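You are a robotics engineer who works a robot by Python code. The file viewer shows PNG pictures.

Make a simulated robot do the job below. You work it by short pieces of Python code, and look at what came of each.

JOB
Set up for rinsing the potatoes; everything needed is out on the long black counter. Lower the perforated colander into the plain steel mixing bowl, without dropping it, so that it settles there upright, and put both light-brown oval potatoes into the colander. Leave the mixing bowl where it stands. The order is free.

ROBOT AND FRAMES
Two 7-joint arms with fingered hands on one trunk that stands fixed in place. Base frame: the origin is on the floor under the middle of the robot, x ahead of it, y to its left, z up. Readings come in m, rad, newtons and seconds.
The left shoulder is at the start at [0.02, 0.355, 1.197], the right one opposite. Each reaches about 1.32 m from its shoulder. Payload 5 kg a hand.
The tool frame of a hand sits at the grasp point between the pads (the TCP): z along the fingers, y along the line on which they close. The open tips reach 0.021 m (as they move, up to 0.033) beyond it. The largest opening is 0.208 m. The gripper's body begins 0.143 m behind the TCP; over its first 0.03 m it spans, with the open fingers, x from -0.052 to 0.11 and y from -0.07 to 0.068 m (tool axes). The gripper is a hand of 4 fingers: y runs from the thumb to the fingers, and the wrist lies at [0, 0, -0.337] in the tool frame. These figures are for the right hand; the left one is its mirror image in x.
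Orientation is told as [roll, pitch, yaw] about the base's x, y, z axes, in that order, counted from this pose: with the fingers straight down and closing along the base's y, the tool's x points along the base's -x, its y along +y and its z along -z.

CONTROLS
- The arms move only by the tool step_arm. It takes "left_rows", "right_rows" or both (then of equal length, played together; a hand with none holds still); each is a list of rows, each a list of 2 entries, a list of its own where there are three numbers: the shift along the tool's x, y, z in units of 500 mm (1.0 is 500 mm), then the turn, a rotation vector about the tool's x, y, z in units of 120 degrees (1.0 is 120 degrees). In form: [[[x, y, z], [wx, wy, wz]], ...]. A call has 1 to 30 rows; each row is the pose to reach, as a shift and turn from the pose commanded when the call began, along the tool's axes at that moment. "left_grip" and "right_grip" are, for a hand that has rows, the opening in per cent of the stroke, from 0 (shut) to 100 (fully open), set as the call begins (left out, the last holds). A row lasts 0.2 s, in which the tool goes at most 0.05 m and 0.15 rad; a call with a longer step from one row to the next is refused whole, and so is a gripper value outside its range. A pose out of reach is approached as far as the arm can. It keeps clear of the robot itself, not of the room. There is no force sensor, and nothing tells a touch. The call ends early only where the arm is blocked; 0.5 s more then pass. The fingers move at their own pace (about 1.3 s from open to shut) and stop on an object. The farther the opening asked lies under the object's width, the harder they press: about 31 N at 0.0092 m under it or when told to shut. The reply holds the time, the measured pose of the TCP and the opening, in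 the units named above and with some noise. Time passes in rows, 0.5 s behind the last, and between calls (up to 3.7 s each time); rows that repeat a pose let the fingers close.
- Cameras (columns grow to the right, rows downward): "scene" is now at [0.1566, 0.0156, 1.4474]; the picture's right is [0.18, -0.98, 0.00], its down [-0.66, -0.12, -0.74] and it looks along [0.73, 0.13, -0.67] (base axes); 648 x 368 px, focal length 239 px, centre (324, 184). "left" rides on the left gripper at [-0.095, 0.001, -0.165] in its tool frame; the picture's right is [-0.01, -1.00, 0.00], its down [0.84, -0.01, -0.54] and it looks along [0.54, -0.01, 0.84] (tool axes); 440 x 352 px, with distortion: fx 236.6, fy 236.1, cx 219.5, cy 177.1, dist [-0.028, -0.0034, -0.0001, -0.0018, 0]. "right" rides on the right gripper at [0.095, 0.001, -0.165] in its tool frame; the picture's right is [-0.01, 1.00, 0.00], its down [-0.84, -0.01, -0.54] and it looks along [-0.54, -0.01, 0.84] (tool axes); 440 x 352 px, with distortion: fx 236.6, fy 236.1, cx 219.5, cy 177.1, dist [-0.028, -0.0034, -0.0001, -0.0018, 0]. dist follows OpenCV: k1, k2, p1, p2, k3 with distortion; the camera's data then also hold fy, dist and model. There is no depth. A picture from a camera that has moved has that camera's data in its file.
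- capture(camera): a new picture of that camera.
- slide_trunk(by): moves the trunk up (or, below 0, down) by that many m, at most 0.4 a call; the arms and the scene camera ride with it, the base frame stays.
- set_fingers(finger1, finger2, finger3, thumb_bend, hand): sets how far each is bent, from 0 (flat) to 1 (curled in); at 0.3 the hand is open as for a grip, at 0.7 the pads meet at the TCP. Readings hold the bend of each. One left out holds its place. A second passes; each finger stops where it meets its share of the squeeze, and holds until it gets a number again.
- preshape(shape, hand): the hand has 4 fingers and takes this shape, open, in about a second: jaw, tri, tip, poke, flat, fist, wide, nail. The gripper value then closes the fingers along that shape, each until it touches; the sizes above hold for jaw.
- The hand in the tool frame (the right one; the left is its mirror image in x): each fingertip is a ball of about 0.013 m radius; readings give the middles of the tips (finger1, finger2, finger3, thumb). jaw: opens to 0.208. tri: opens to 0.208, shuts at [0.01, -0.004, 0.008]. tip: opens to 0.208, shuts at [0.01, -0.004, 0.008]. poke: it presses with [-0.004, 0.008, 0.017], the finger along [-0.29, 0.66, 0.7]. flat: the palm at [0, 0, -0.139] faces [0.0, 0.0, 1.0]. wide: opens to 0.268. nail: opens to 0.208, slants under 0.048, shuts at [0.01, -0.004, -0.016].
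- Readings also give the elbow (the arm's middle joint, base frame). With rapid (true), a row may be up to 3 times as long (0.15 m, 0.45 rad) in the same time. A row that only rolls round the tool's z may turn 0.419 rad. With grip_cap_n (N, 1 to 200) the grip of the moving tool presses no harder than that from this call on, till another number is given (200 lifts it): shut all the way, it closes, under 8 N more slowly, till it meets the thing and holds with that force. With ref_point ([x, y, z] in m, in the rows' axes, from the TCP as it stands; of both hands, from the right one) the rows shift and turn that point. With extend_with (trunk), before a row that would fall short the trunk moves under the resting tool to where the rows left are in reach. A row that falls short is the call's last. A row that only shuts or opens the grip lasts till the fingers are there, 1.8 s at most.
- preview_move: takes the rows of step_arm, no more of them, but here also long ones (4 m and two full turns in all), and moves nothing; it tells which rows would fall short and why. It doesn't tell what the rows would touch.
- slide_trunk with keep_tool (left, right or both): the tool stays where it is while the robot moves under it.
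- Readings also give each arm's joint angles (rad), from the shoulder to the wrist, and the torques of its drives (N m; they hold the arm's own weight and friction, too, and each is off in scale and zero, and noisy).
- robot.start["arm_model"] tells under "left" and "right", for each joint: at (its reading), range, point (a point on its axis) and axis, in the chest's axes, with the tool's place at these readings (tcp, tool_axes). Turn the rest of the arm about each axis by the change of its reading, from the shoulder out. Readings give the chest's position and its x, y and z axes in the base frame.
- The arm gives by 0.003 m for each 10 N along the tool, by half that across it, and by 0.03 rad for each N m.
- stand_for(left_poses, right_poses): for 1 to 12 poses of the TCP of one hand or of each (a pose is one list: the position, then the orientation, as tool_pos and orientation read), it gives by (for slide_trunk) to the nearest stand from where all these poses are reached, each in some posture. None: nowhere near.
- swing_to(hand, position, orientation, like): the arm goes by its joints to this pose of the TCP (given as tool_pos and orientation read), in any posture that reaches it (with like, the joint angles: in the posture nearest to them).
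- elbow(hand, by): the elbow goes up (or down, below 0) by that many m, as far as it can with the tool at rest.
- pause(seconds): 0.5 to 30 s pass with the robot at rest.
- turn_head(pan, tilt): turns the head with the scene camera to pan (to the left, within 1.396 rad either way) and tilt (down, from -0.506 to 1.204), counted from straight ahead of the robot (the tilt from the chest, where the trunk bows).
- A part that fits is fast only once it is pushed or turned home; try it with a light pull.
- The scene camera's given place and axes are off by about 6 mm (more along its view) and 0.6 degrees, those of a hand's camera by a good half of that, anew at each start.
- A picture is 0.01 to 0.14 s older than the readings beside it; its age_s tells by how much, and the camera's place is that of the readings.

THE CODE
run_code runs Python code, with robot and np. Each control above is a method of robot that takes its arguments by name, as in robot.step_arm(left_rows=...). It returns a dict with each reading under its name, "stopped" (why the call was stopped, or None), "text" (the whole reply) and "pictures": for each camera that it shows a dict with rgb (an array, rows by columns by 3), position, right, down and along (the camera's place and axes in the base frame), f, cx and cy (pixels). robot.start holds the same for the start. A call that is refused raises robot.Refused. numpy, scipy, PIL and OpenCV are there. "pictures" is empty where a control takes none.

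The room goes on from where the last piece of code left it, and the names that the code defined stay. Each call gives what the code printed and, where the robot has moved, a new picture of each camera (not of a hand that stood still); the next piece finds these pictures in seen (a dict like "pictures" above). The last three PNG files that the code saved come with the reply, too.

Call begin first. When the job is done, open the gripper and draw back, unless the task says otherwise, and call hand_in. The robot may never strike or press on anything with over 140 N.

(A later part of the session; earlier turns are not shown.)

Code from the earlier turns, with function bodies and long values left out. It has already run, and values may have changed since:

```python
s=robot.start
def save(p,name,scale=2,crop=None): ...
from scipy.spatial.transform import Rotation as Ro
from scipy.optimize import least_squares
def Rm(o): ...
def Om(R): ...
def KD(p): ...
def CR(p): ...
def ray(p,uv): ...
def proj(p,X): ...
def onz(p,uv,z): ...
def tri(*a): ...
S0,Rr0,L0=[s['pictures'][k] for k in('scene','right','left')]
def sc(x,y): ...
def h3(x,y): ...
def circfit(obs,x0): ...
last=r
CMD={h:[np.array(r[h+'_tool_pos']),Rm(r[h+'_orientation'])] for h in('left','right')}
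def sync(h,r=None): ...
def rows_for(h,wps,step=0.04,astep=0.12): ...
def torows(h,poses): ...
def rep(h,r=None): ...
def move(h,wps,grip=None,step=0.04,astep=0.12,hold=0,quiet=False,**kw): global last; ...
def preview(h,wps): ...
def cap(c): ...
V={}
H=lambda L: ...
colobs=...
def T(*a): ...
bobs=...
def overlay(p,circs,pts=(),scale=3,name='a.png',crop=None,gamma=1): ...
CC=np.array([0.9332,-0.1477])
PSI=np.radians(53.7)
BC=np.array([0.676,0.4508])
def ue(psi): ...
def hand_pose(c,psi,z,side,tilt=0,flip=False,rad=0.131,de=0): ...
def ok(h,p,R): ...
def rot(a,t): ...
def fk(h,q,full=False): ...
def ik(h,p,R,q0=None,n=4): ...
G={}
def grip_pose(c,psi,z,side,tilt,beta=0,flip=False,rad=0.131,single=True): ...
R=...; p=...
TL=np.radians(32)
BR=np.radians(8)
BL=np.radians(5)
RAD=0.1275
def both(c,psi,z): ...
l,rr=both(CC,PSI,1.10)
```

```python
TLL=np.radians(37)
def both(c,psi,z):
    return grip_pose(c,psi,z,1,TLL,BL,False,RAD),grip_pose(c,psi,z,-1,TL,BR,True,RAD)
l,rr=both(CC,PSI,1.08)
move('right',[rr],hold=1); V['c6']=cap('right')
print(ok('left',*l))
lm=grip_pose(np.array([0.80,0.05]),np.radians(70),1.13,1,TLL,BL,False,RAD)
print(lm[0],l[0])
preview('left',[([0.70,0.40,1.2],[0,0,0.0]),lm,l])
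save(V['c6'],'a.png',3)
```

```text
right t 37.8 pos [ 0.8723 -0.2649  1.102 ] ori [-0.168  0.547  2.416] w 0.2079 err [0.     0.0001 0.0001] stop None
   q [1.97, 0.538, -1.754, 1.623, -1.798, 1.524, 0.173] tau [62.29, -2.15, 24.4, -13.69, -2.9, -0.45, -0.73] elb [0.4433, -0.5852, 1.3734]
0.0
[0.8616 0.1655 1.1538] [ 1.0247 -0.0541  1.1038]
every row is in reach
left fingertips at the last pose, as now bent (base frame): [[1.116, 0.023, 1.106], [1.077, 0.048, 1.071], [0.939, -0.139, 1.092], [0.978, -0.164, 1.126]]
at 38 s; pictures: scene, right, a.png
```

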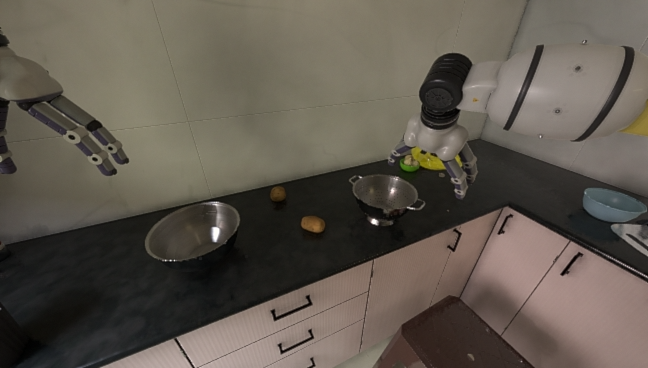

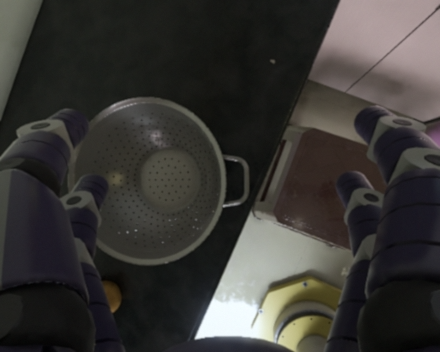

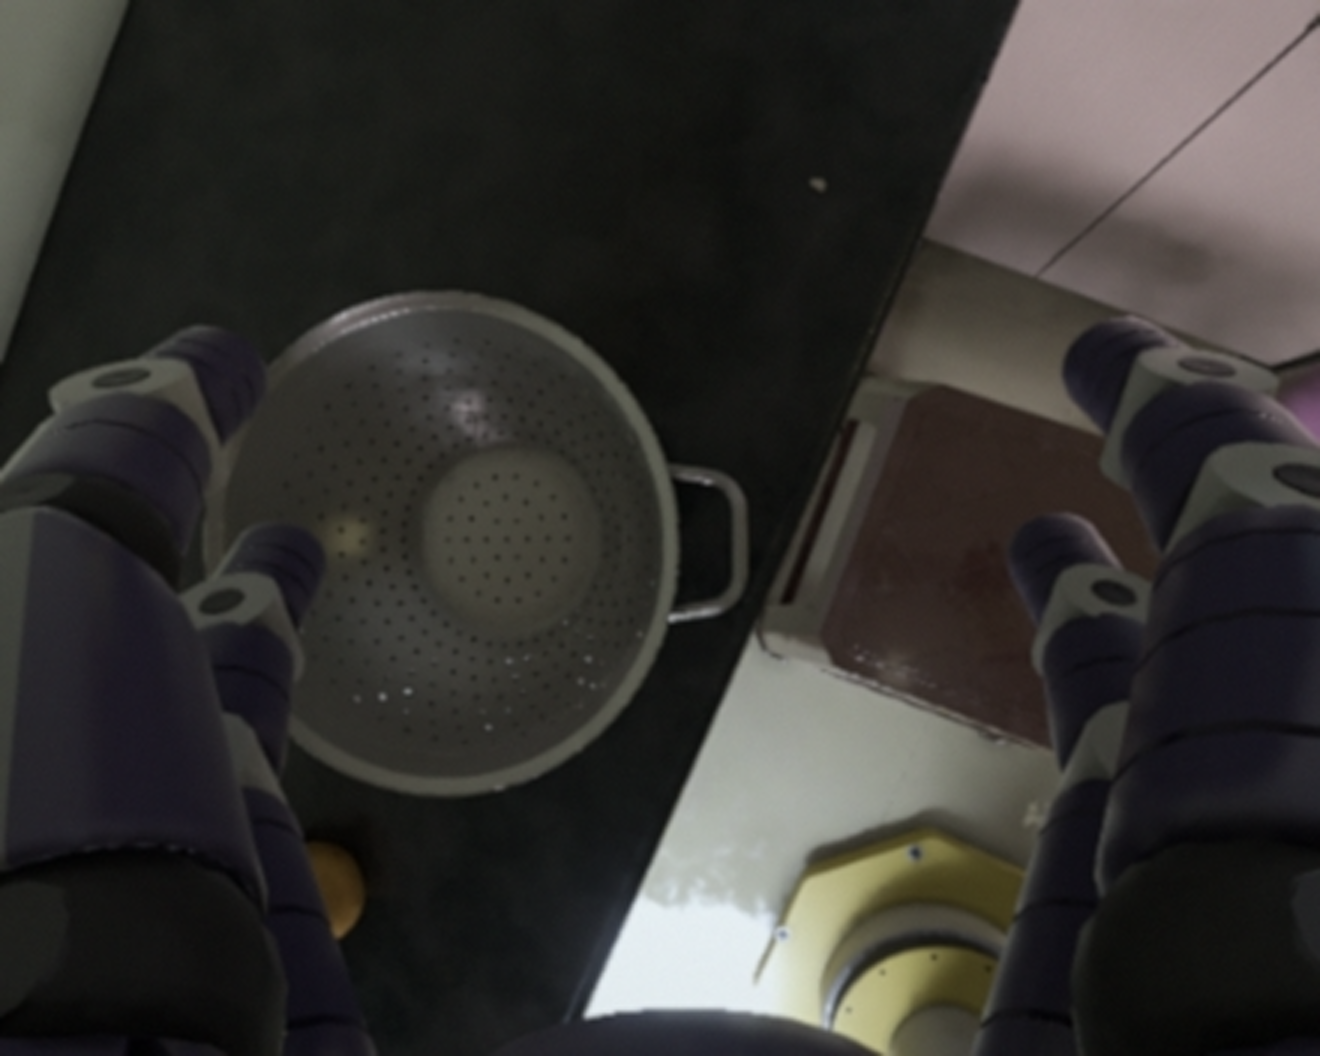

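```python
move('right',[rr],grip=36,hold=2); V['c7']=cap('right'); RD={'c7':last}
move('left',[([0.70,0.40,1.2],[0,0,0.0]),([0.86,0.22,1.13],[0,0,0.3])],hold=1); V['l1']=cap('left'); RD['l1']=last
lm=grip_pose(np.array([0.86,-0.02]),np.radians(54),1.10,1,TLL,BL,False,RAD)
move('left',[lm],hold=1); V['l2']=cap('left'); RD['l2']=last
move('left',[l],grip=36,hold=2); V['l3']=cap('left'); RD['l3']=last
for k,n in zip(['l1','l2','l3'],'abc'): save(V[k],n+'.png',3)
```

```text
right t 40.6 pos [ 0.872  -0.2639  1.1016] ori [-0.169  0.552  2.418] w 0.075 err [-0.0003  0.0011 -0.0003] stop None
   q [1.97, 0.536, -1.754, 1.623, -1.798, 1.524, 0.175] tau [63.68, 0.4, 25.51, -14.2, -3.05, -0.73, -1.12] elb [0.4426, -0.5823, 1.368]
left t 44.8 pos [0.8584 0.2218 1.1288] ori [-0.001  0.     0.293] w 0.2068 err [-0.0016  0.0018 -0.0012] stop None
   q [2.007, 0.323, -1.833, 1.023, -1.161, 1.689, -0.606] tau [62.59, 1.04, 23.93, -8.95, 0.46, -1.25, -1.03] elb [0.4753, 0.4794, 1.3983]
left t 48.1 pos [0.9504 0.0747 1.1252] ori [-0.11  -0.645 -0.562] w 0.2068 err [-0.0006  0.0007  0.0014] stop None
   q [1.873, 0.459, -1.663, 1.333, -1.412, 1.03, -1.272] tau [61.45, 0.22, 33.24, -5.35, 0.2, -4.07, -0.55] elb [0.4739, 0.5485, 1.3347]
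left t 49.9 pos [ 1.0226 -0.0524  1.1066] ori [-0.109 -0.643 -0.568] w 0.0991 err [-0.0021  0.0017  0.0028] stop None
   q [1.805, 0.138, -1.642, 0.913, -1.382, 1.031, -1.395] tau [68.34, 4.89, 26.95, -3.81, 0.34, -4.07, -0.77] elb [0.5176, 0.389, 1.3141]
at 50 s; pictures: scene, right, left, a.png, b.png, c.png
```

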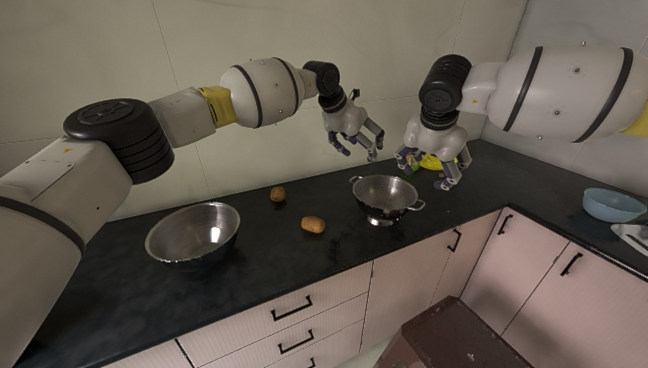

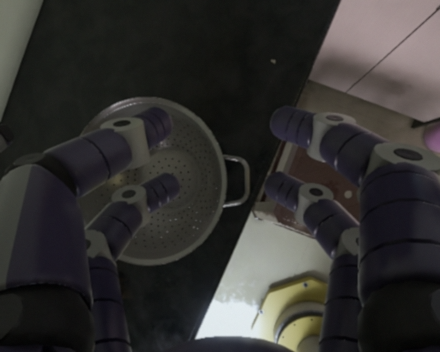

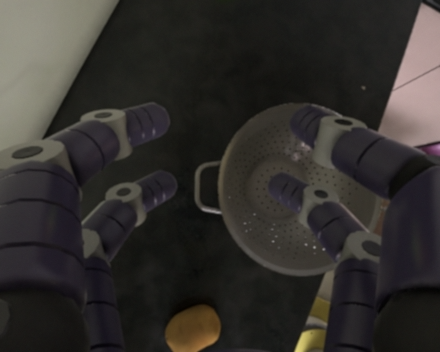

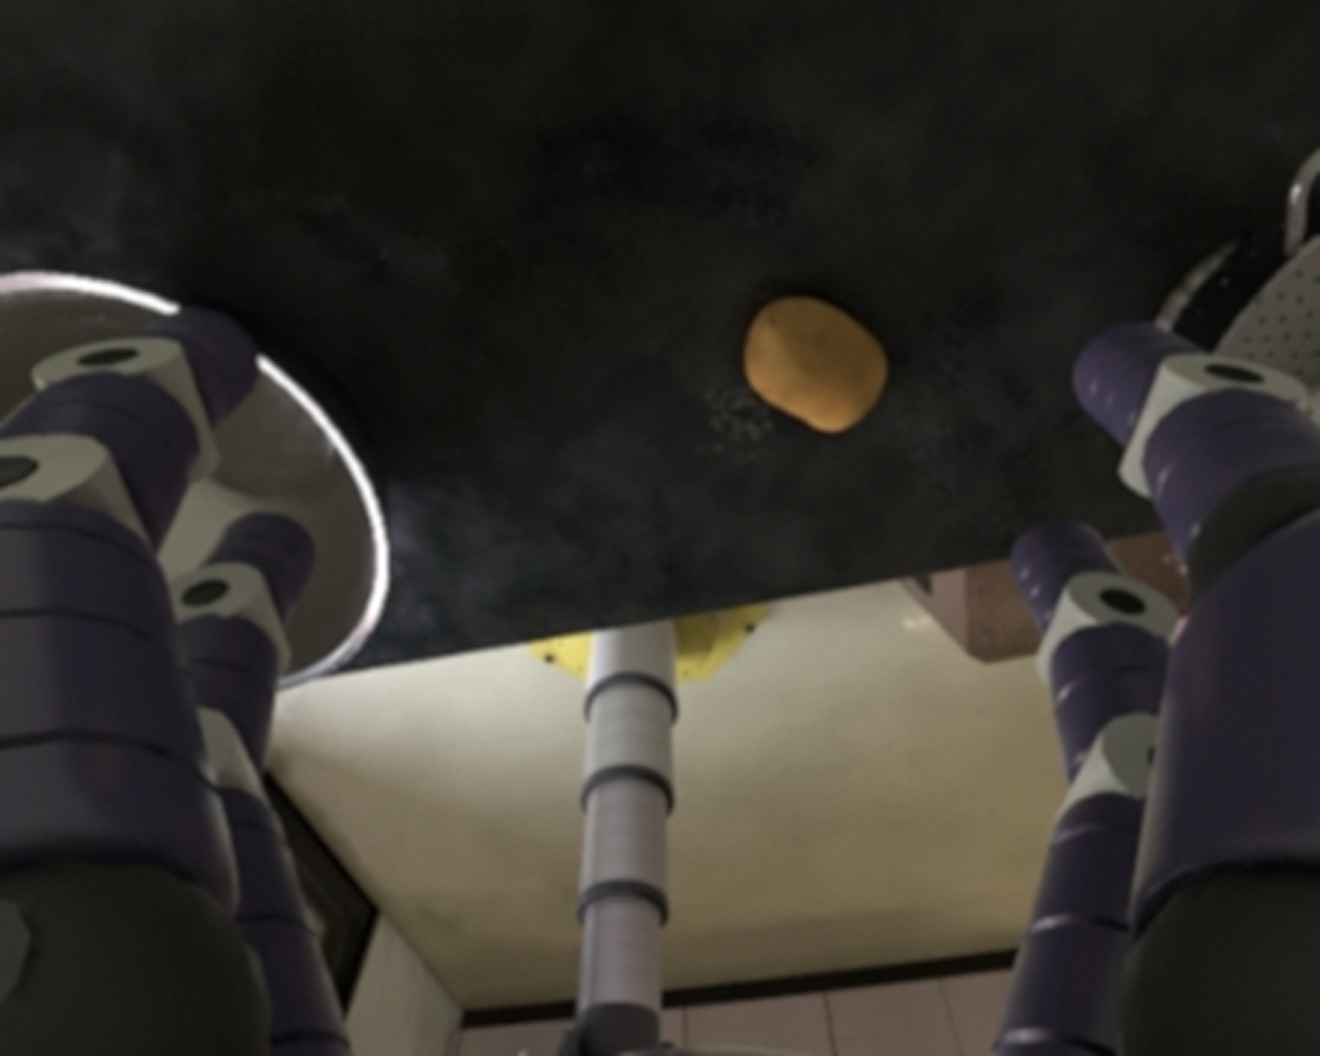

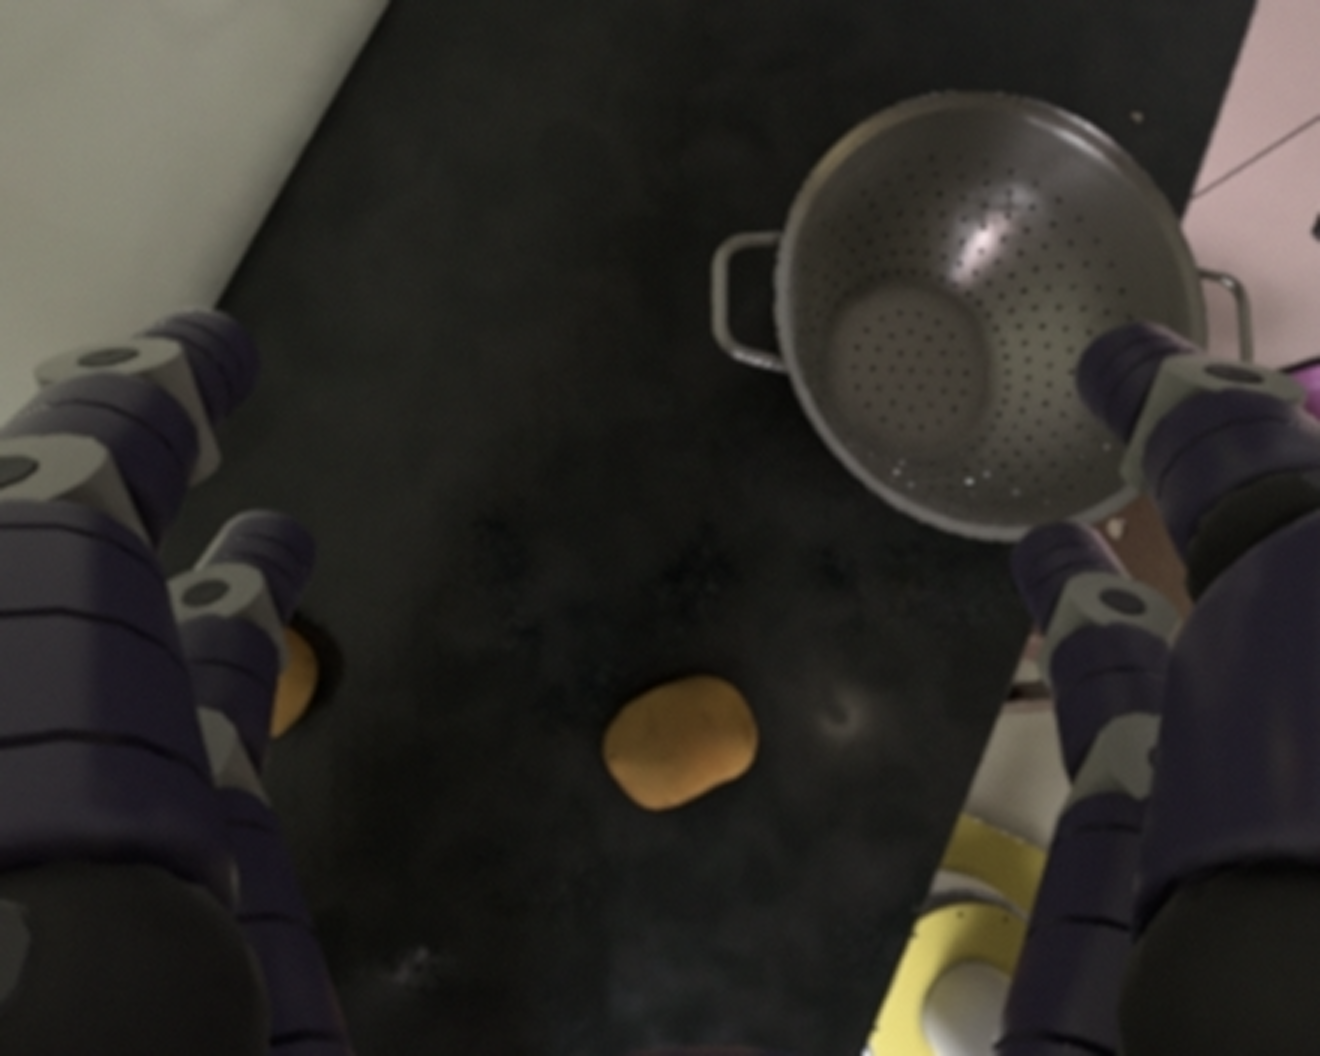

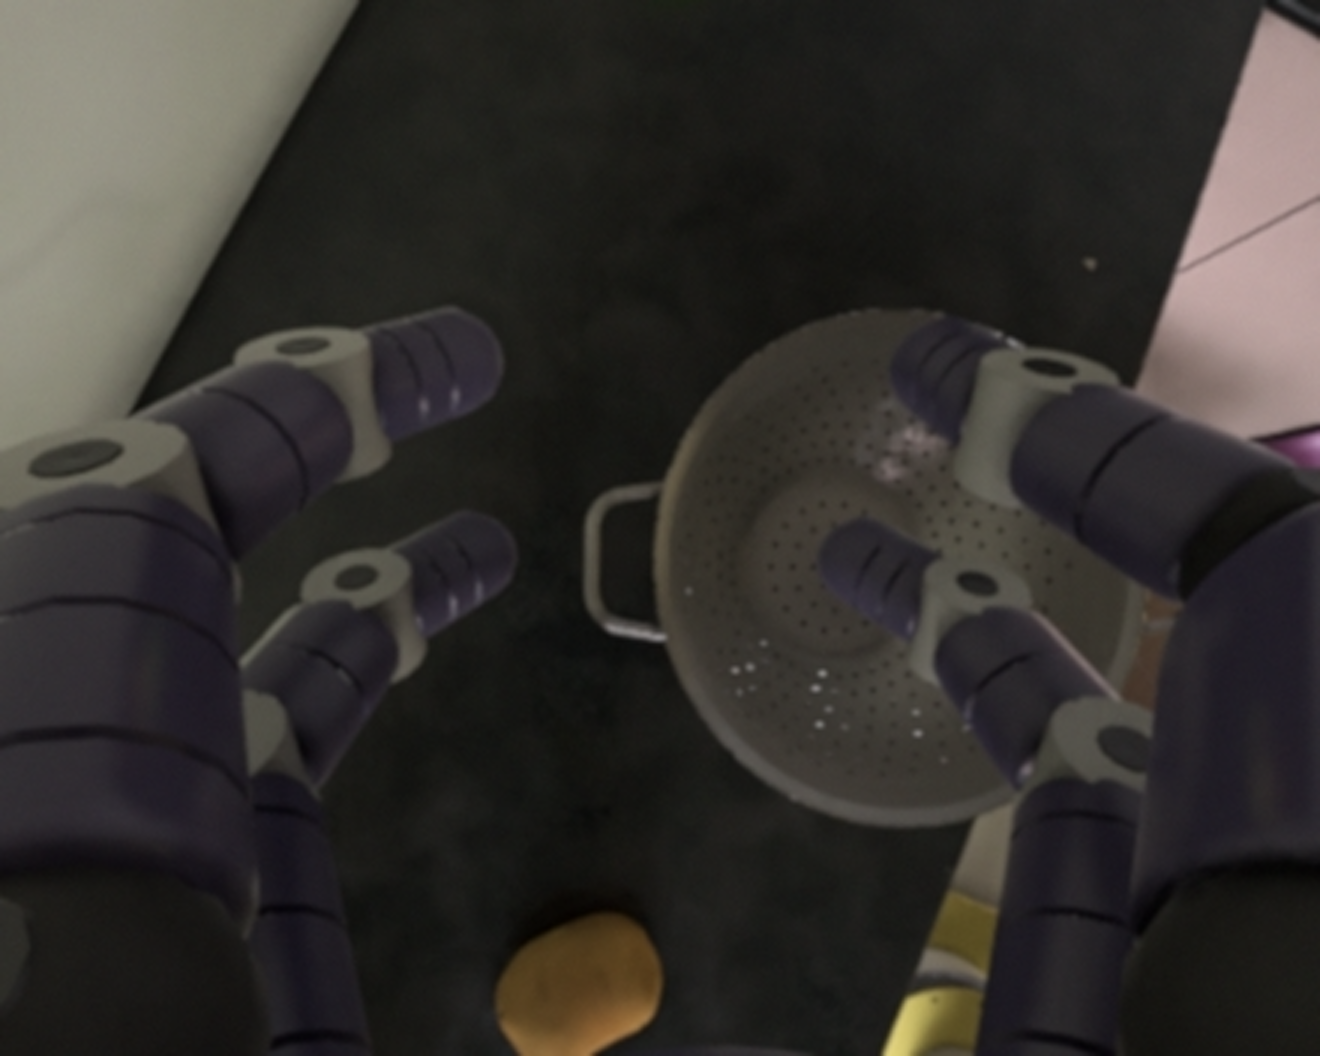

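```python
camof={k:('right' if k[0]=='c' else 'left') for k in V}; V['c0']=Rr0; V['b0']=L0; camof['c0']='right'; camof['b0']='left'
rim={'c1':colobs[0][1],'c2':colobs[1][1],'c3':colobs[2][1],
'c0':H([(520,605),(545,550),(600,512),(745,515),(795,560),(813,610),(790,670),(740,708),(665,725),(590,708),(540,665)]),
'c4':H([(326,360),(350,255),(430,172),(560,136),(690,168),(800,285),(827,390),(795,510),(700,585),(600,608),(490,588),(390,518)]),
'c5':H([(330,260),(345,160),(410,60),(500,4),(660,4),(780,65),(850,175),(872,270),(845,400),(770,485),(610,542),(460,498),(355,370)]),
'c6':H([(330,318),(440,291),(560,325),(640,400),(679,540),(655,660),(570,755),(445,797),(330,765)]),
'l2':H([(775,290),(800,190),(870,118),(970,91),(1080,120),(1170,205),(1203,300),(1000,541),(900,515),(820,440)]),
'l3':H([(654,545),(680,440),(770,342),(880,309),(690,690),(790,795),(900,828),(985,812)])}
brim={'b1':bobs[0][1],'b2':bobs[1][1],'b3':bobs[2][1],'b0':H([(172,10),(190,110),(250,215),(350,295),(460,323),(560,295),(640,205),(676,70)]),
'l1':H([(30,271),(110,281),(175,306),(262,355),(330,420),(375,495),(389,565),(375,625),(330,668)]),'c4':H([(700,972),(760,947),(830,938),(900,953),(946,992),(915,1028)])}
pts={'crumb':{'c0':(376,561),'c1':(278,504),'c3':(328,214),'c6':(818,184),'l2':(1137,117),'l3':(1090,264)},
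'floor':{'c1':(653,485),'c2':(659,319),'c3':(757,390),'c4':(593,344),'c5':(612,263),'c6':(508,539),'l2':(910,372)},
'A1':{'c1':(537,409),'c2':(517,154),'c3':(785,234),'c4':(808,283),'c5':(845,396),'c6':(670,615)},
'A2':{'c1':(458,487),'c2':(430,265),'c3':(647,282),'c4':(700,170),'c5':(873,264),'c6':(670,471),'l2':(1200,274)},
'B1':{'c1':(823,643),'c2':(857,480),'c3':(877,608),'c4':(488,588),'c5':(352,364),'l2':(784,364),'l3':(665,635)},
'B2':{'c1':(753,696),'c2':(773,548),'c3':(779,636),'c4':(393,521),'c5':(333,220),'l2':(780,238),'l3':(660,490)},
'Am':{'c1':(448,416),'c2':(418,162),'c3':(692,190),'c4':(806,167),'c5':(920,335),'c6':(740,543)},
'Bm':{'c1':(810,689),'c2':(842,543),'c3':(838,654),'c4':(412,586),'c5':(275,290),'l2':(719,297),'l3':(592,560)},
'pot1':{'c0':(970,487),'c2':(1125,203),'c4':(699,675),'c5':(397,584),'b2':(1234,270),'l1':(816,364),'l2':(681,741)}}
tips={'c0':[(1113,368),(1053,556),(281,564),(218,378)],'b0':[(208,360),(271,553),(1056,565),(1124,374)]}
def cor(p,x):
    C=CR(p); C2=C@Ro.from_rotvec(x[3:]).as_matrix()
    q=dict(p); q['position']=np.array(p['position'])+C@x[:3]; q['right'],q['down'],q['along']=C2.T; return q
names=list(pts)
x0=np.r_[np.zeros(12),[.933,-.148,.969,.121],[.676,.451,.969,.1325],np.concatenate([T(*[(V[k],uv) for k,uv in pts[n].items()])[0] for n in names])]
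def res(x,show=False):
    cx={'right':x[:6],'left':x[6:12]}; P={k:cor(V[k],cx[camof[k]]) for k in V}; r=[]
    for D,c in((rim,x[12:16]),(brim,x[16:20])):
        for k,L in D.items():
            e=[]
            for uv in L:
                X=onz(P[k],uv,c[2]); e.append((np.hypot(X[0]-c[0],X[1]-c[1])-c[3])/np.linalg.norm(X-P[k]['position'])*237)
            if show: print(k,np.round(e,1))
            r+=list(np.array(e)*0.6)
    for i,n in enumerate(names):
        for k,uv in pts[n].items():
            e=proj(P[k],x[20+3*i:23+3*i])[0]-h3(*uv); r+=list(e*(0.4 if n=='pot1' else 1))
            if show and np.abs(e).max()>1.5: print(n,k,e)
    for k,h in(('c0','right'),('b0','left')):
        W=np.array(s[h+'_tool_pos'])+np.array(s[h+'_fingertips'])@Rm(s[h+'_orientation']).T
        e=proj(P[k],W)-np.array(H(tips[k])); r+=list(e.ravel()*0.7)
        if show: print('tips',k,e.round(1).tolist())
    for c in cx.values(): r+=list(c[:3]/0.003)+list(c[3:]/0.006)
    return np.array(r)
f=least_squares(res,x0,x_scale=0.01); res(f.x,True)
print('cams',f.x[:6],f.x[6:12]); print('col',f.x[12:16],'bowl',f.x[16:20])
PT={n:f.x[20+3*i:23+3*i] for i,n in enumerate(names)}; print(PT)
CX={'right':f.x[:6],'left':f.x[6:12]}
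```

```text
c1 [ 0.5  0.5  0.3  0.3 -0.2 -0.2 -0.9 -0.5  0.1  0.1  1.1 -0. ]
c2 [-0.1 -0.  -0.3 -0.7 -1.2 -0.5  0.1  1.1  0.1  0.7  0.7 -0.3]
c3 [ 0.5  1.7  0.6  0.4 -0.  -0.5 -0.1 -1.2 -0.2 -0.1 -0.4 -0.3]
c0 [ 0.2 -0.1 -0.2  0.2 -0.6  0.1 -0.2 -0.1  0.3 -0.1 -0.9]
c4 [-0.   0.8  0.8  0.8  0.8 -0.7 -0.1  1.6 -0.2 -0.6 -0.7 -0.7]
c5 [-0.  -0.  -0.4 -0.6 -2.2 -1.  -1.8 -0.7  0.6 -0.3  1.4  2.   0.3]
c6 [-0.9 -1.2 -0.8  0.4 -0.3  0.6 -0.1  0.9  0.4]
l2 [ 0.1  0.7  0.6  0.5  0.3  0.1 -1.1 -0.5  1.   0.5]
l3 [-0.3  0.7  1.   0.7 -1.6 -0.6  0.5 -0. ]
b1 [ 0.1 -0.6 -0.4 -0.2  0.3  1.   0.6  0.9  0.3  0.1  0.2 -0.1 -0.2]
b2 [ 0.2 -0.5 -0.6  0.2 -0.3  0.   0.4  0.3 -0.2 -0.8 -0.3 -1. ]
b3 [ 0.3 -0.2 -0.9  0.4  0.9  0.8  0.5  0.1 -0.1 -0.1  0.4  0.2]
b0 [ 0.5  1.5  1.6  0.9  0.4 -0.5 -1.7 -0.1]
l1 [ 0.5 -0.  -1.  -0.7 -0.8 -0.9 -0.9 -0.3 -0.9]
c4 [ 1.1  1.2  1.4 -1.1  0.7 -1. ]
A1 c5 [-1.6459  1.301 ]
B1 c4 [1.5308 1.0979]
B2 c2 [-1.5128 -0.2485]
B2 c4 [0.812  1.7195]
Am c4 [-0.1409  1.8904]
Am c6 [ 0.2242 -1.7453]
tips c0 [[0.1, 0.8], [-2.3, -0.6], [0.1, 0.7], [-2.4, 1.6]]
tips b0 [[0.2, 1.8], [0.0, 0.7], [0.9, -1.1], [1.6, 0.0]]
cams [-0.0034  0.0025  0.0002 -0.0042  0.0057 -0.002 ] [-0.0004  0.0027  0.0038 -0.0046 -0.0036  0.0008]
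col [ 0.9349 -0.1477  0.9749  0.1202] bowl [0.6716 0.4529 0.9739 0.1306]
{'crumb': array([ 0.9922, -0.4302,  0.8495]), 'floor': array([ 0.935 , -0.1474,  0.865 ]), 'A1': array([ 0.8396, -0.2217,  0.9704]), 'A2': array([ 0.8916, -0.2611,  0.9719]), 'B1': array([ 0.9772, -0.0348,  0.9749]), 'B2': array([ 1.0294, -0.0716,  0.9731]), 'Am': array([ 0.8486, -0.2667,  0.9671]), 'Bm': array([ 1.022 , -0.0289,  0.9713]), 'pot1': array([0.8316, 0.1153, 0.8727])}
at 50 s; pictures: none, as the robot has not moved
```

```python
CC=np.array([0.9351,-0.1477]); PSI=np.radians(53.9); BC=np.array([0.672,0.4527]); RAD=0.128
ST=[np.array([0.9332,-0.1477]),np.radians(53.7),1.08]
def path2(wps,step=0.02,astep=0.06,ease=True):
    out=[]; c,ps,z=ST
    for c1,ps1,z1 in wps:
        d=np.linalg.norm(np.r_[c1-c,z1-z])+0.13*abs(ps1-ps)
        n=max(1,int(np.ceil(max(d/step,abs(ps1-ps)/astep)*(1.5 if ease else 1))))
        for i in range(1,n+1):
            t=i/n
            if ease: t=t*t*(3-2*t)
            out.append((c+(c1-c)*t,ps+(ps1-ps)*t,z+(z1-z)*t))
        c,ps,z=c1,ps1,z1
    return out
def prev2(wps):
    P=[both(*a) for a in path2(wps,0.06,0.2,False)]; print(len(P))
    r=robot.preview_move(left_rows=torows('left',[a[0] for a in P]),right_rows=torows('right',[a[1] for a in P])); print(r['text'])
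def move2(wps,lg=None,rg=None,step=0.02,hold=0,ease=True,**kw):
    global last,ST
    S=path2(wps,step,ease=ease); S+=[S[-1]]*hold
    while S:
        ch,S=S[:30],S[30:]; P=[both(*a) for a in ch]
        a=dict(left_rows=torows('left',[a[0] for a in P]),right_rows=torows('right',[a[1] for a in P]))
        if lg is not None: a['left_grip']=lg
        if rg is not None: a['right_grip']=rg
        r=robot.step_arm(**a,**kw); last=r; ST=list(ch[-1])
        CMD['left']=list(P[-1][0]); CMD['right']=list(P[-1][1])
        if r['stopped'] or max(np.linalg.norm(np.array(r[h+'_tool_pos'])-CMD[h][0]) for h in CMD)>0.012:
            print('STOP',r['text']); break
    rep('left'); rep('right'); return r
def tipsW(h,r=None):
    r=r or last
    return np.array(r[h+'_tool_pos'])+np.array(r[h+'_fingertips'])@Rm(r[h+'_orientation']).T
def tipsC(c=None,psi=None):
    c=ST[0] if c is None else c; psi=ST[1] if psi is None else psi; u,e=ue(psi)
    for h in CMD:
        W=tipsW(h); d=W-np.r_[c,0]; print(h,'tips (u,e,z)',np.c_[d@u,d@e,W[:,2]].round(4).tolist(),last[h+'_bend'])
for a in (105,115):
    prev2([(CC,PSI,0.96),(CC,PSI,1.115),(BC,np.radians(a),1.115),(BC,np.radians(a),0.96)])
tipsC(CC,PSI)
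```

```text
22
every row is in reach
left fingertips at the last pose, as now bent (base frame): [[0.67, 0.64, 0.99], [0.626, 0.626, 0.955], [0.653, 0.526, 0.964], [0.697, 0.538, 0.999]]
right fingertips at the last pose, as now bent (base frame): [[0.767, 0.291, 0.984], [0.718, 0.282, 0.954], [0.693, 0.378, 0.968], [0.741, 0.387, 0.998]]
23
every row is in reach
left fingertips at the last pose, as now bent (base frame): [[0.637, 0.637, 0.99], [0.597, 0.615, 0.955], [0.64, 0.522, 0.964], [0.682, 0.542, 0.999]]
right fingertips at the last pose, as now bent (base frame): [[0.794, 0.31, 0.984], [0.747, 0.293, 0.954], [0.705, 0.383, 0.968], [0.752, 0.4, 0.998]]
left tips (u,e,z) [[0.184, 0.0432, 1.1122], [0.1833, -0.0025, 1.0768], [0.0695, -0.003, 1.0868], [0.0615, 0.0419, 1.1235]] [0.54, 0.53, 0.53, 0.49]
right tips (u,e,z) [[-0.1814, 0.0464, 1.1032], [-0.1775, -0.0032, 1.0725], [-0.0778, -0.002, 1.0861], [-0.0832, 0.0468, 1.1175]] [0.56, 0.56, 0.56, 0.56]
at 50 s; pictures: scene, left
```

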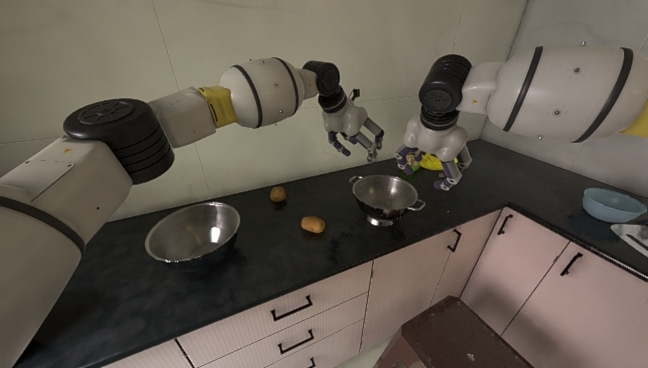

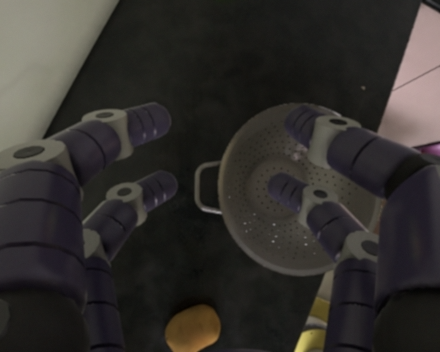

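```python
PE=np.radians(112)
move2([(CC,PSI,1.115)],lg=36,rg=36,hold=3); tipsC()
for t in (0.33,0.66,1.0):
    move2([(CC+(BC-CC)*t,PSI+(PE-PSI)*t,1.115)],step=0.03)
move2([(BC,PE,1.04)],hold=1); tipsC()
V['bl']=cap('left'); V['br']=cap('right')
BW=(BC[0],BC[1],0.974,0.1306)
overlay(cor(V['bl'],CX['left']),[BW],tipsW('left'),name='a.png',gamma=0.7)
overlay(cor(V['br'],CX['right']),[BW],tipsW('right'),name='b.png',gamma=0.7)
```

```text
left t 51.6 pos [ 1.025  -0.0542  1.141 ] ori [-0.114 -0.642 -0.56 ] w 0.0742 err [-0.0016 -0.0008  0.0022] stop None
   q [1.834, 0.115, -1.621, 0.86, -1.365, 1.075, -1.412] tau [70.24, 4.74, 23.93, -3.21, 0.41, -3.95, -0.89] elb [0.5149, 0.3785, 1.3312]
right t 51.6 pos [ 0.8733 -0.2655  1.1368] ori [-0.169  0.552  2.419] w 0.0749 err [-0.001   0.0001 -0.0001] stop None
   q [1.997, 0.529, -1.731, 1.593, -1.773, 1.552, 0.14] tau [63.75, -0.6, 25.59, -10.96, -2.59, -0.51, -0.76] elb [0.4395, -0.581, 1.3815]
left tips (u,e,z) [[0.1788, 0.046, 1.1461], [0.1765, 0.0001, 1.1122], [0.0764, -0.0, 1.1202], [0.0807, 0.0455, 1.1564]] [0.56, 0.56, 0.56, 0.56]
right tips (u,e,z) [[-0.1819, 0.0484, 1.1384], [-0.178, -0.0012, 1.1077], [-0.0784, -0.0001, 1.1213], [-0.0837, 0.0488, 1.1527]] [0.56, 0.56, 0.56, 0.56]
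left t 54.7 pos [0.9034 0.1703 1.1406] ori [-0.113 -0.648 -0.231] w 0.0744 err [-0.0003  0.0008  0.0018] stop None
   q [2.019, 0.613, -1.791, 1.609, -1.58, 1.052, -0.782] tau [56.91, -2.24, 30.76, -8.79, -1.15, -3.41, -0.81] elb [0.4197, 0.6184, 1.3778]
right t 54.7 pos [ 0.8295 -0.0795  1.1379] ori [-0.165  0.551  2.753] w 0.075 err [-0.0001  0.0014  0.001 ] stop None
   q [1.995, 0.361, -1.676, 1.632, -1.731, 1.463, 0.047] tau [62.53, 4.31, 25.69, -13.31, -2.88, -0.95, -0.57] elb [0.4689, -0.5035, 1.3939]
left t 57.7 pos [0.7736 0.3792 1.1394] ori [-0.115 -0.647  0.105] w 0.0744 err [-0.0011 -0.0001  0.0006] stop None
   q [2.169, 1.0, -1.857, 2.009, -1.719, 1.241, -0.456] tau [40.59, -14.53, 30.42, -9.29, -1.98, -2.84, -0.55] elb [0.2807, 0.7666, 1.3592]
right t 57.7 pos [0.7863 0.1187 1.138 ] ori [-0.168  0.552  3.088] w 0.075 err [-0.0006  0.0003  0.0011] stop None
   q [1.957, 0.131, -1.599, 1.525, -1.719, 1.375, -0.124] tau [62.22, 9.52, 25.78, -14.17, -2.6, -1.31, -0.84] elb [0.4931, -0.386, 1.3879]
left t 60.9 pos [0.64   0.5814 1.1383] ori [-0.113 -0.641  0.448] w 0.0744 err [-0.0003  0.0012 -0.0005] stop None
   q [2.316, 1.384, -1.876, 2.218, -1.775, 1.52, -0.361] tau [26.46, -25.34, 27.56, -5.45, -2.24, -2.68, -0.95] elb [0.1232, 0.8479, 1.2733]
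right t 60.9 pos [0.7392 0.339  1.1392] ori [-0.158  0.553 -2.845] w 0.075 err [-0.0008  0.0002  0.0023] stop None
   q [1.929, -0.195, -1.541, 1.201, -1.658, 1.271, -0.45] tau [60.44, 14.7, 21.01, -11.93, -2.17, -2.16, -0.62] elb [0.4827, -0.2208, 1.3685]
left t 62.7 pos [0.6398 0.5806 1.0654] ori [-0.112 -0.646  0.448] w 0.0744 err [-0.0005  0.0004  0.0016] stop None
   q [2.248, 1.424, -1.96, 2.285, -1.901, 1.433, -0.302] tau [25.07, -21.17, 26.98, -4.21, -2.05, -2.4, -0.66] elb [0.1137, 0.8536, 1.2546]
right t 62.7 pos [0.7394 0.3407 1.0624] ori [-0.16   0.554 -2.844] w 0.075 err [-0.0006  0.0019  0.0005] stop None
   q [1.857, -0.185, -1.607, 1.267, -1.73, 1.204, -0.38] tau [59.36, 10.56, 25.59, -11.09, -1.9, -1.51, -0.88] elb [0.4966, -0.2231, 1.333]
left tips (u,e,z) [[0.1808, 0.0467, 1.0707], [0.1787, 0.001, 1.0366], [0.0786, 0.0003, 1.0445], [0.0826, 0.0457, 1.0808]] [0.56, 0.56, 0.56, 0.56]
right tips (u,e,z) [[-0.1794, 0.0495, 1.0644], [-0.1758, -0.0, 1.0337], [-0.076, 0.0009, 1.0465], [-0.081, 0.0497, 1.078]] [0.56, 0.56, 0.56, 0.55]
at 63 s; pictures: scene, right, left, a.png, b.png
```

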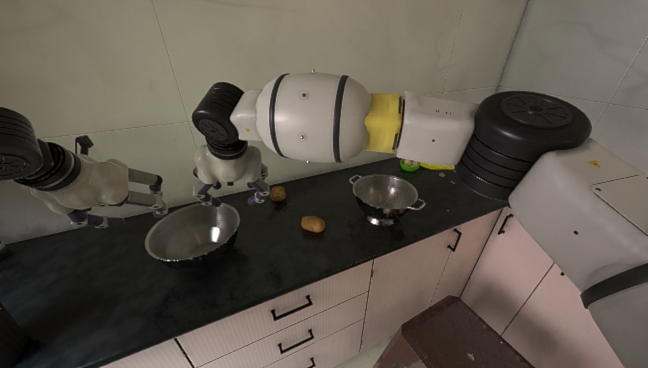

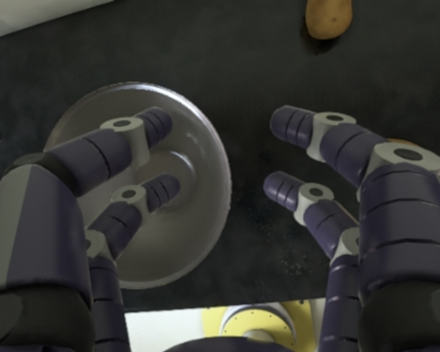

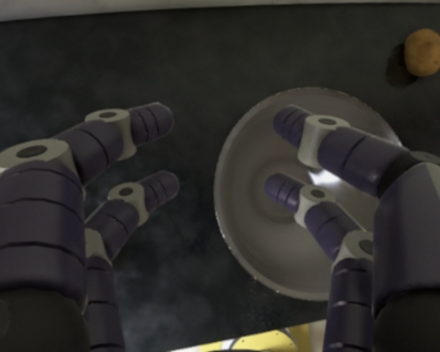

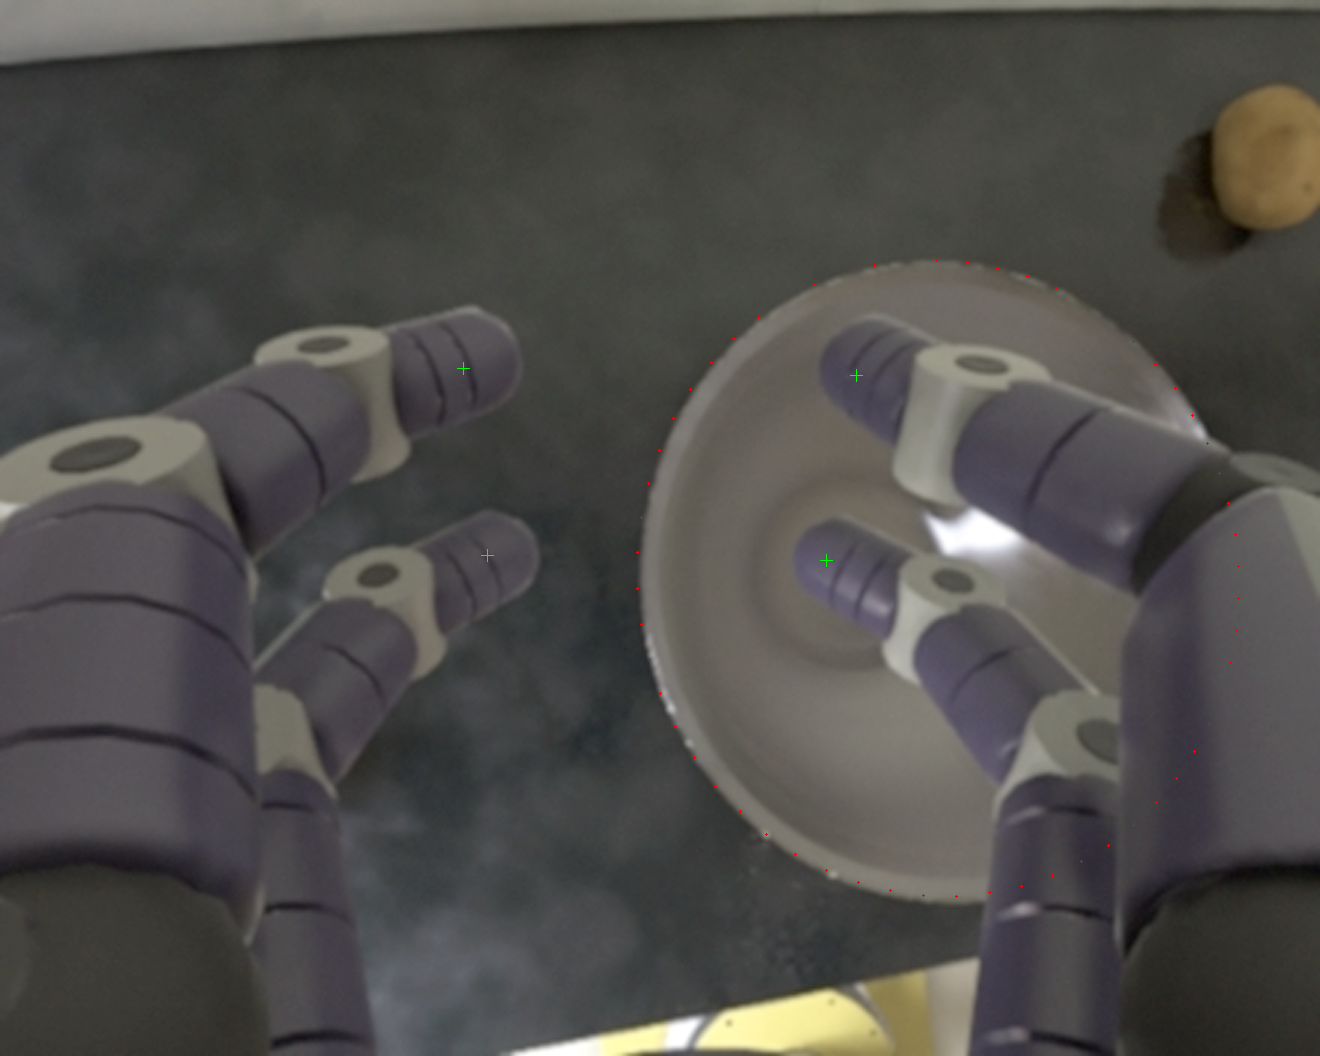

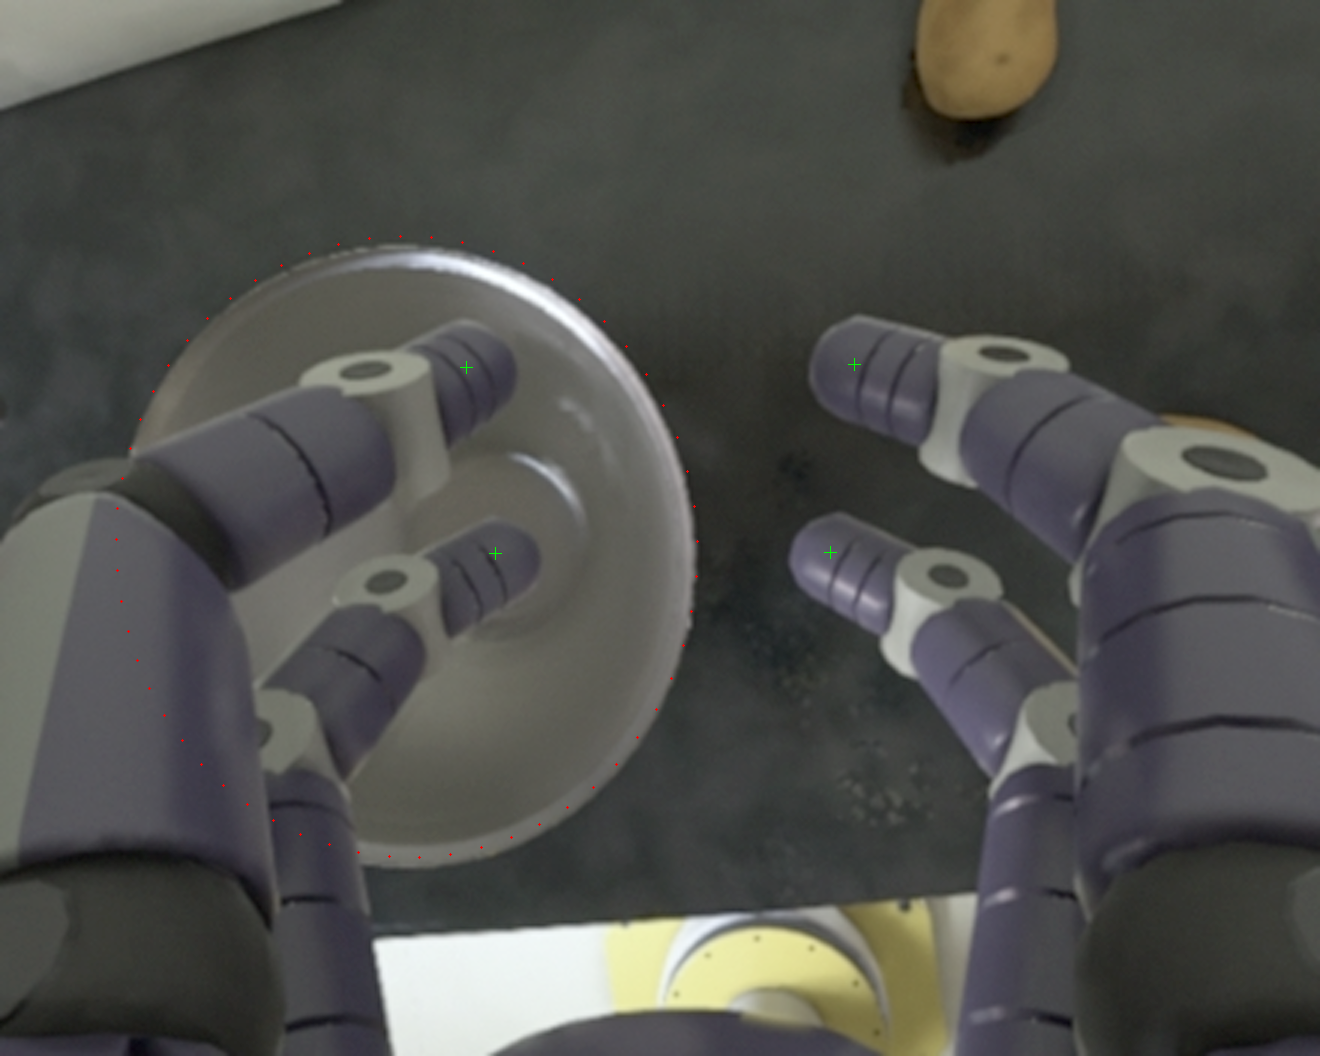

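```python
robot.turn_head(pan=0.95,tilt=0.55); pA=cap('scene')
pG=G[100][0]
save(pA,'a.png',2); save(pG,'b.png',5,(0,200,200,368))
print(fk('left',last['left_joint angles'],True)[2])
```

```text
[[0.0202 0.268  1.1957]
 [0.0202 0.3547 1.1957]
 [0.0377 0.506  1.2098]
 [0.1136 0.8539 1.2528]
 [0.2369 0.7654 1.2846]
 [0.4429 0.5254 1.3326]
 [0.4751 0.5342 1.289 ]]
at 64 s; pictures: scene, a.png, b.png
```

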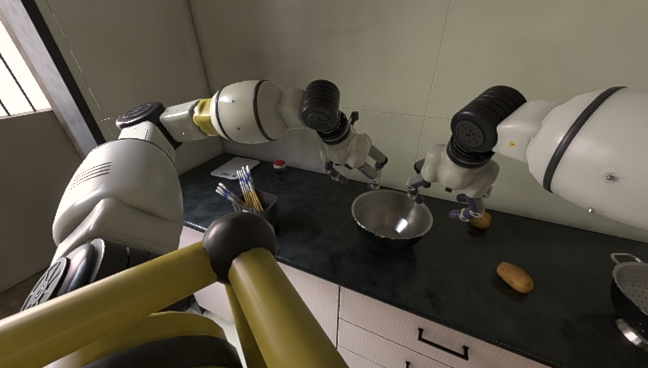

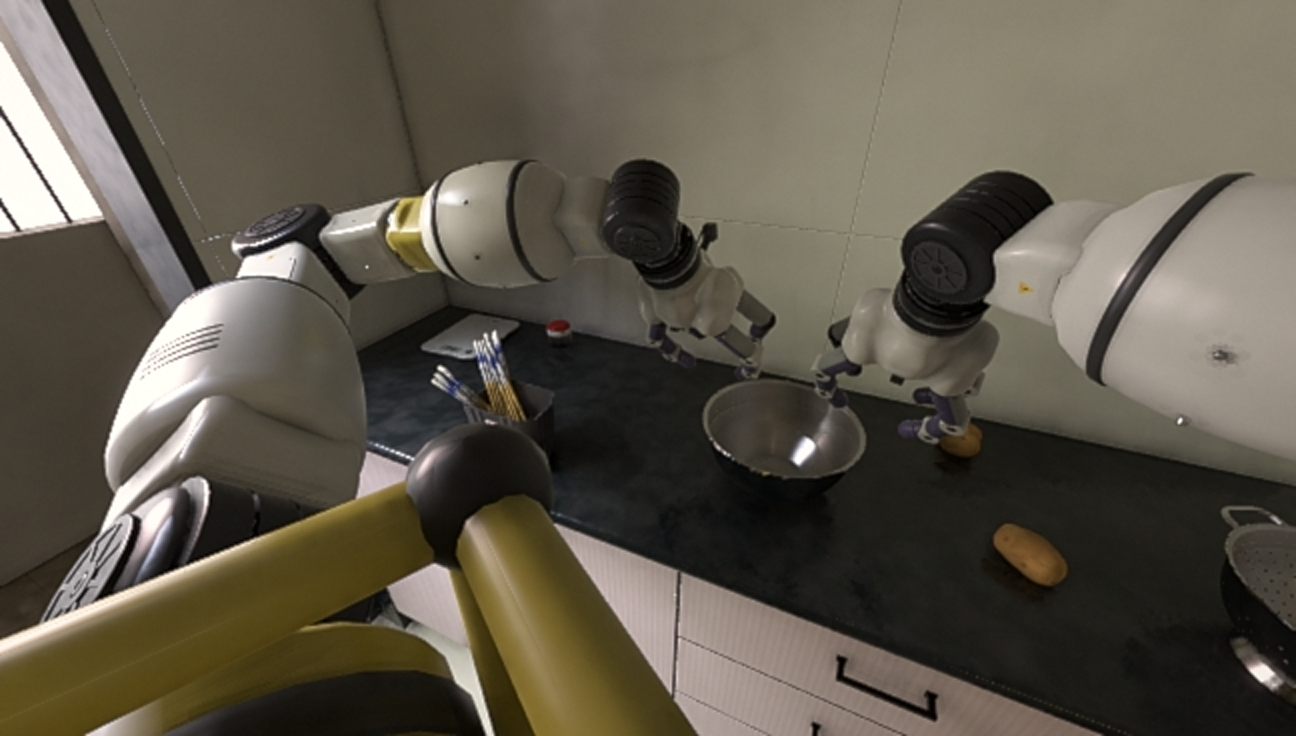

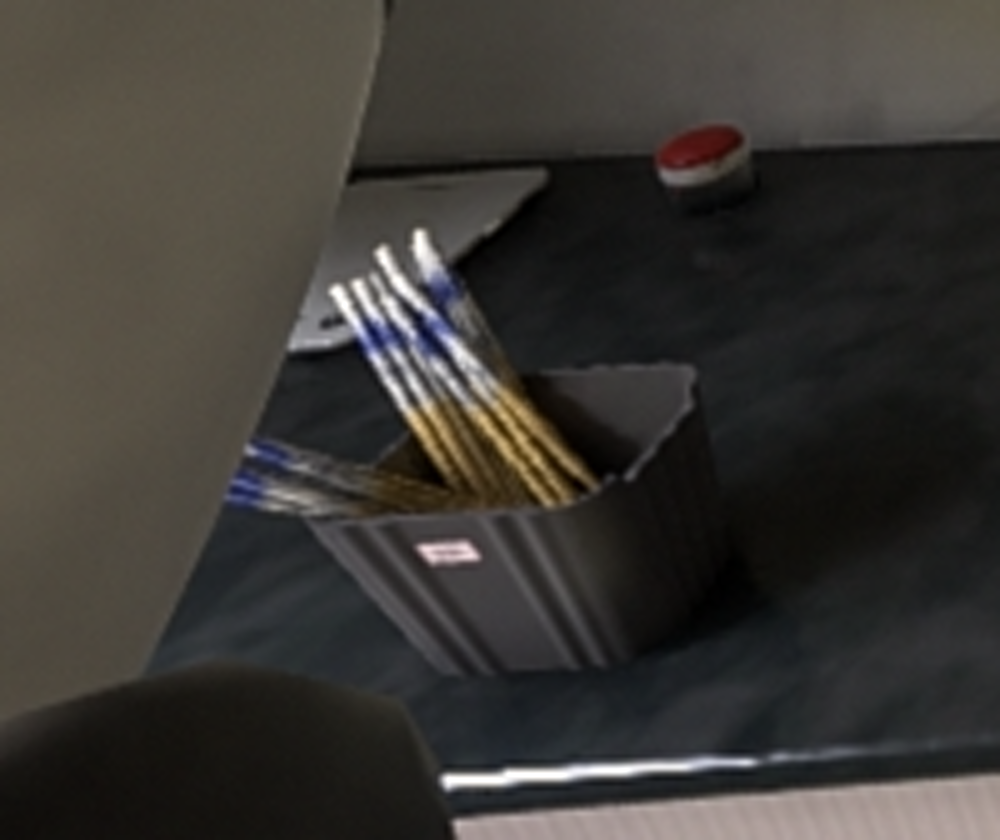

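```python
def g5(x,y): return ((x+.5)/5-.5,(y+.5)/5-.5+200)
print('base',onz(pG,g5(450,672),0.85),onz(pG,g5(640,660),0.85),onz(pG,g5(725,560),0.85))
print('corner',tri((pG,g5(693,367)),(V['b3'],h3(425,912))))
for z in (1.05,1.1,1.15): print(z,onz(pG,g5(420,232),z),onz(pA,(247,166),z),onz(pG,g5(335,288),z),onz(pA,(217,186),z))
pL=seen['left']
print([ (k,proj(V[k],[0.29,0.68,1.1])) for k in ('b1','b2','b3')])
```

```text
base [0.2774 0.8088 0.85  ] [0.3263 0.7233 0.85  ] [0.384  0.7472 0.85  ]
corner (array([0.4074, 0.7662, 0.9826]), [array([-2.4002, -3.1308]), array([ 2.8858, -4.0569])])
1.05 [0.3641 0.9058 1.05  ] [0.358  0.9028 1.05  ] [0.3205 0.8861 1.05  ] [0.2268 0.8207 1.05  ]
1.1 [0.3401 0.8052 1.1   ] [0.3299 0.8031 1.1   ] [0.3017 0.7878 1.1   ] [0.2145 0.7309 1.1   ]
1.15 [0.3161 0.7045 1.15  ] [0.3018 0.7033 1.15  ] [0.2828 0.6894 1.15  ] [0.2023 0.6411 1.15  ]
[('b1', array([[ 61.992 , 312.8157]])), ('b2', array([[ 89.6037, 339.9218]])), ('b3', array([[191.7711, 362.2987]]))]
at 64 s; pictures: none, as the robot has not moved
```

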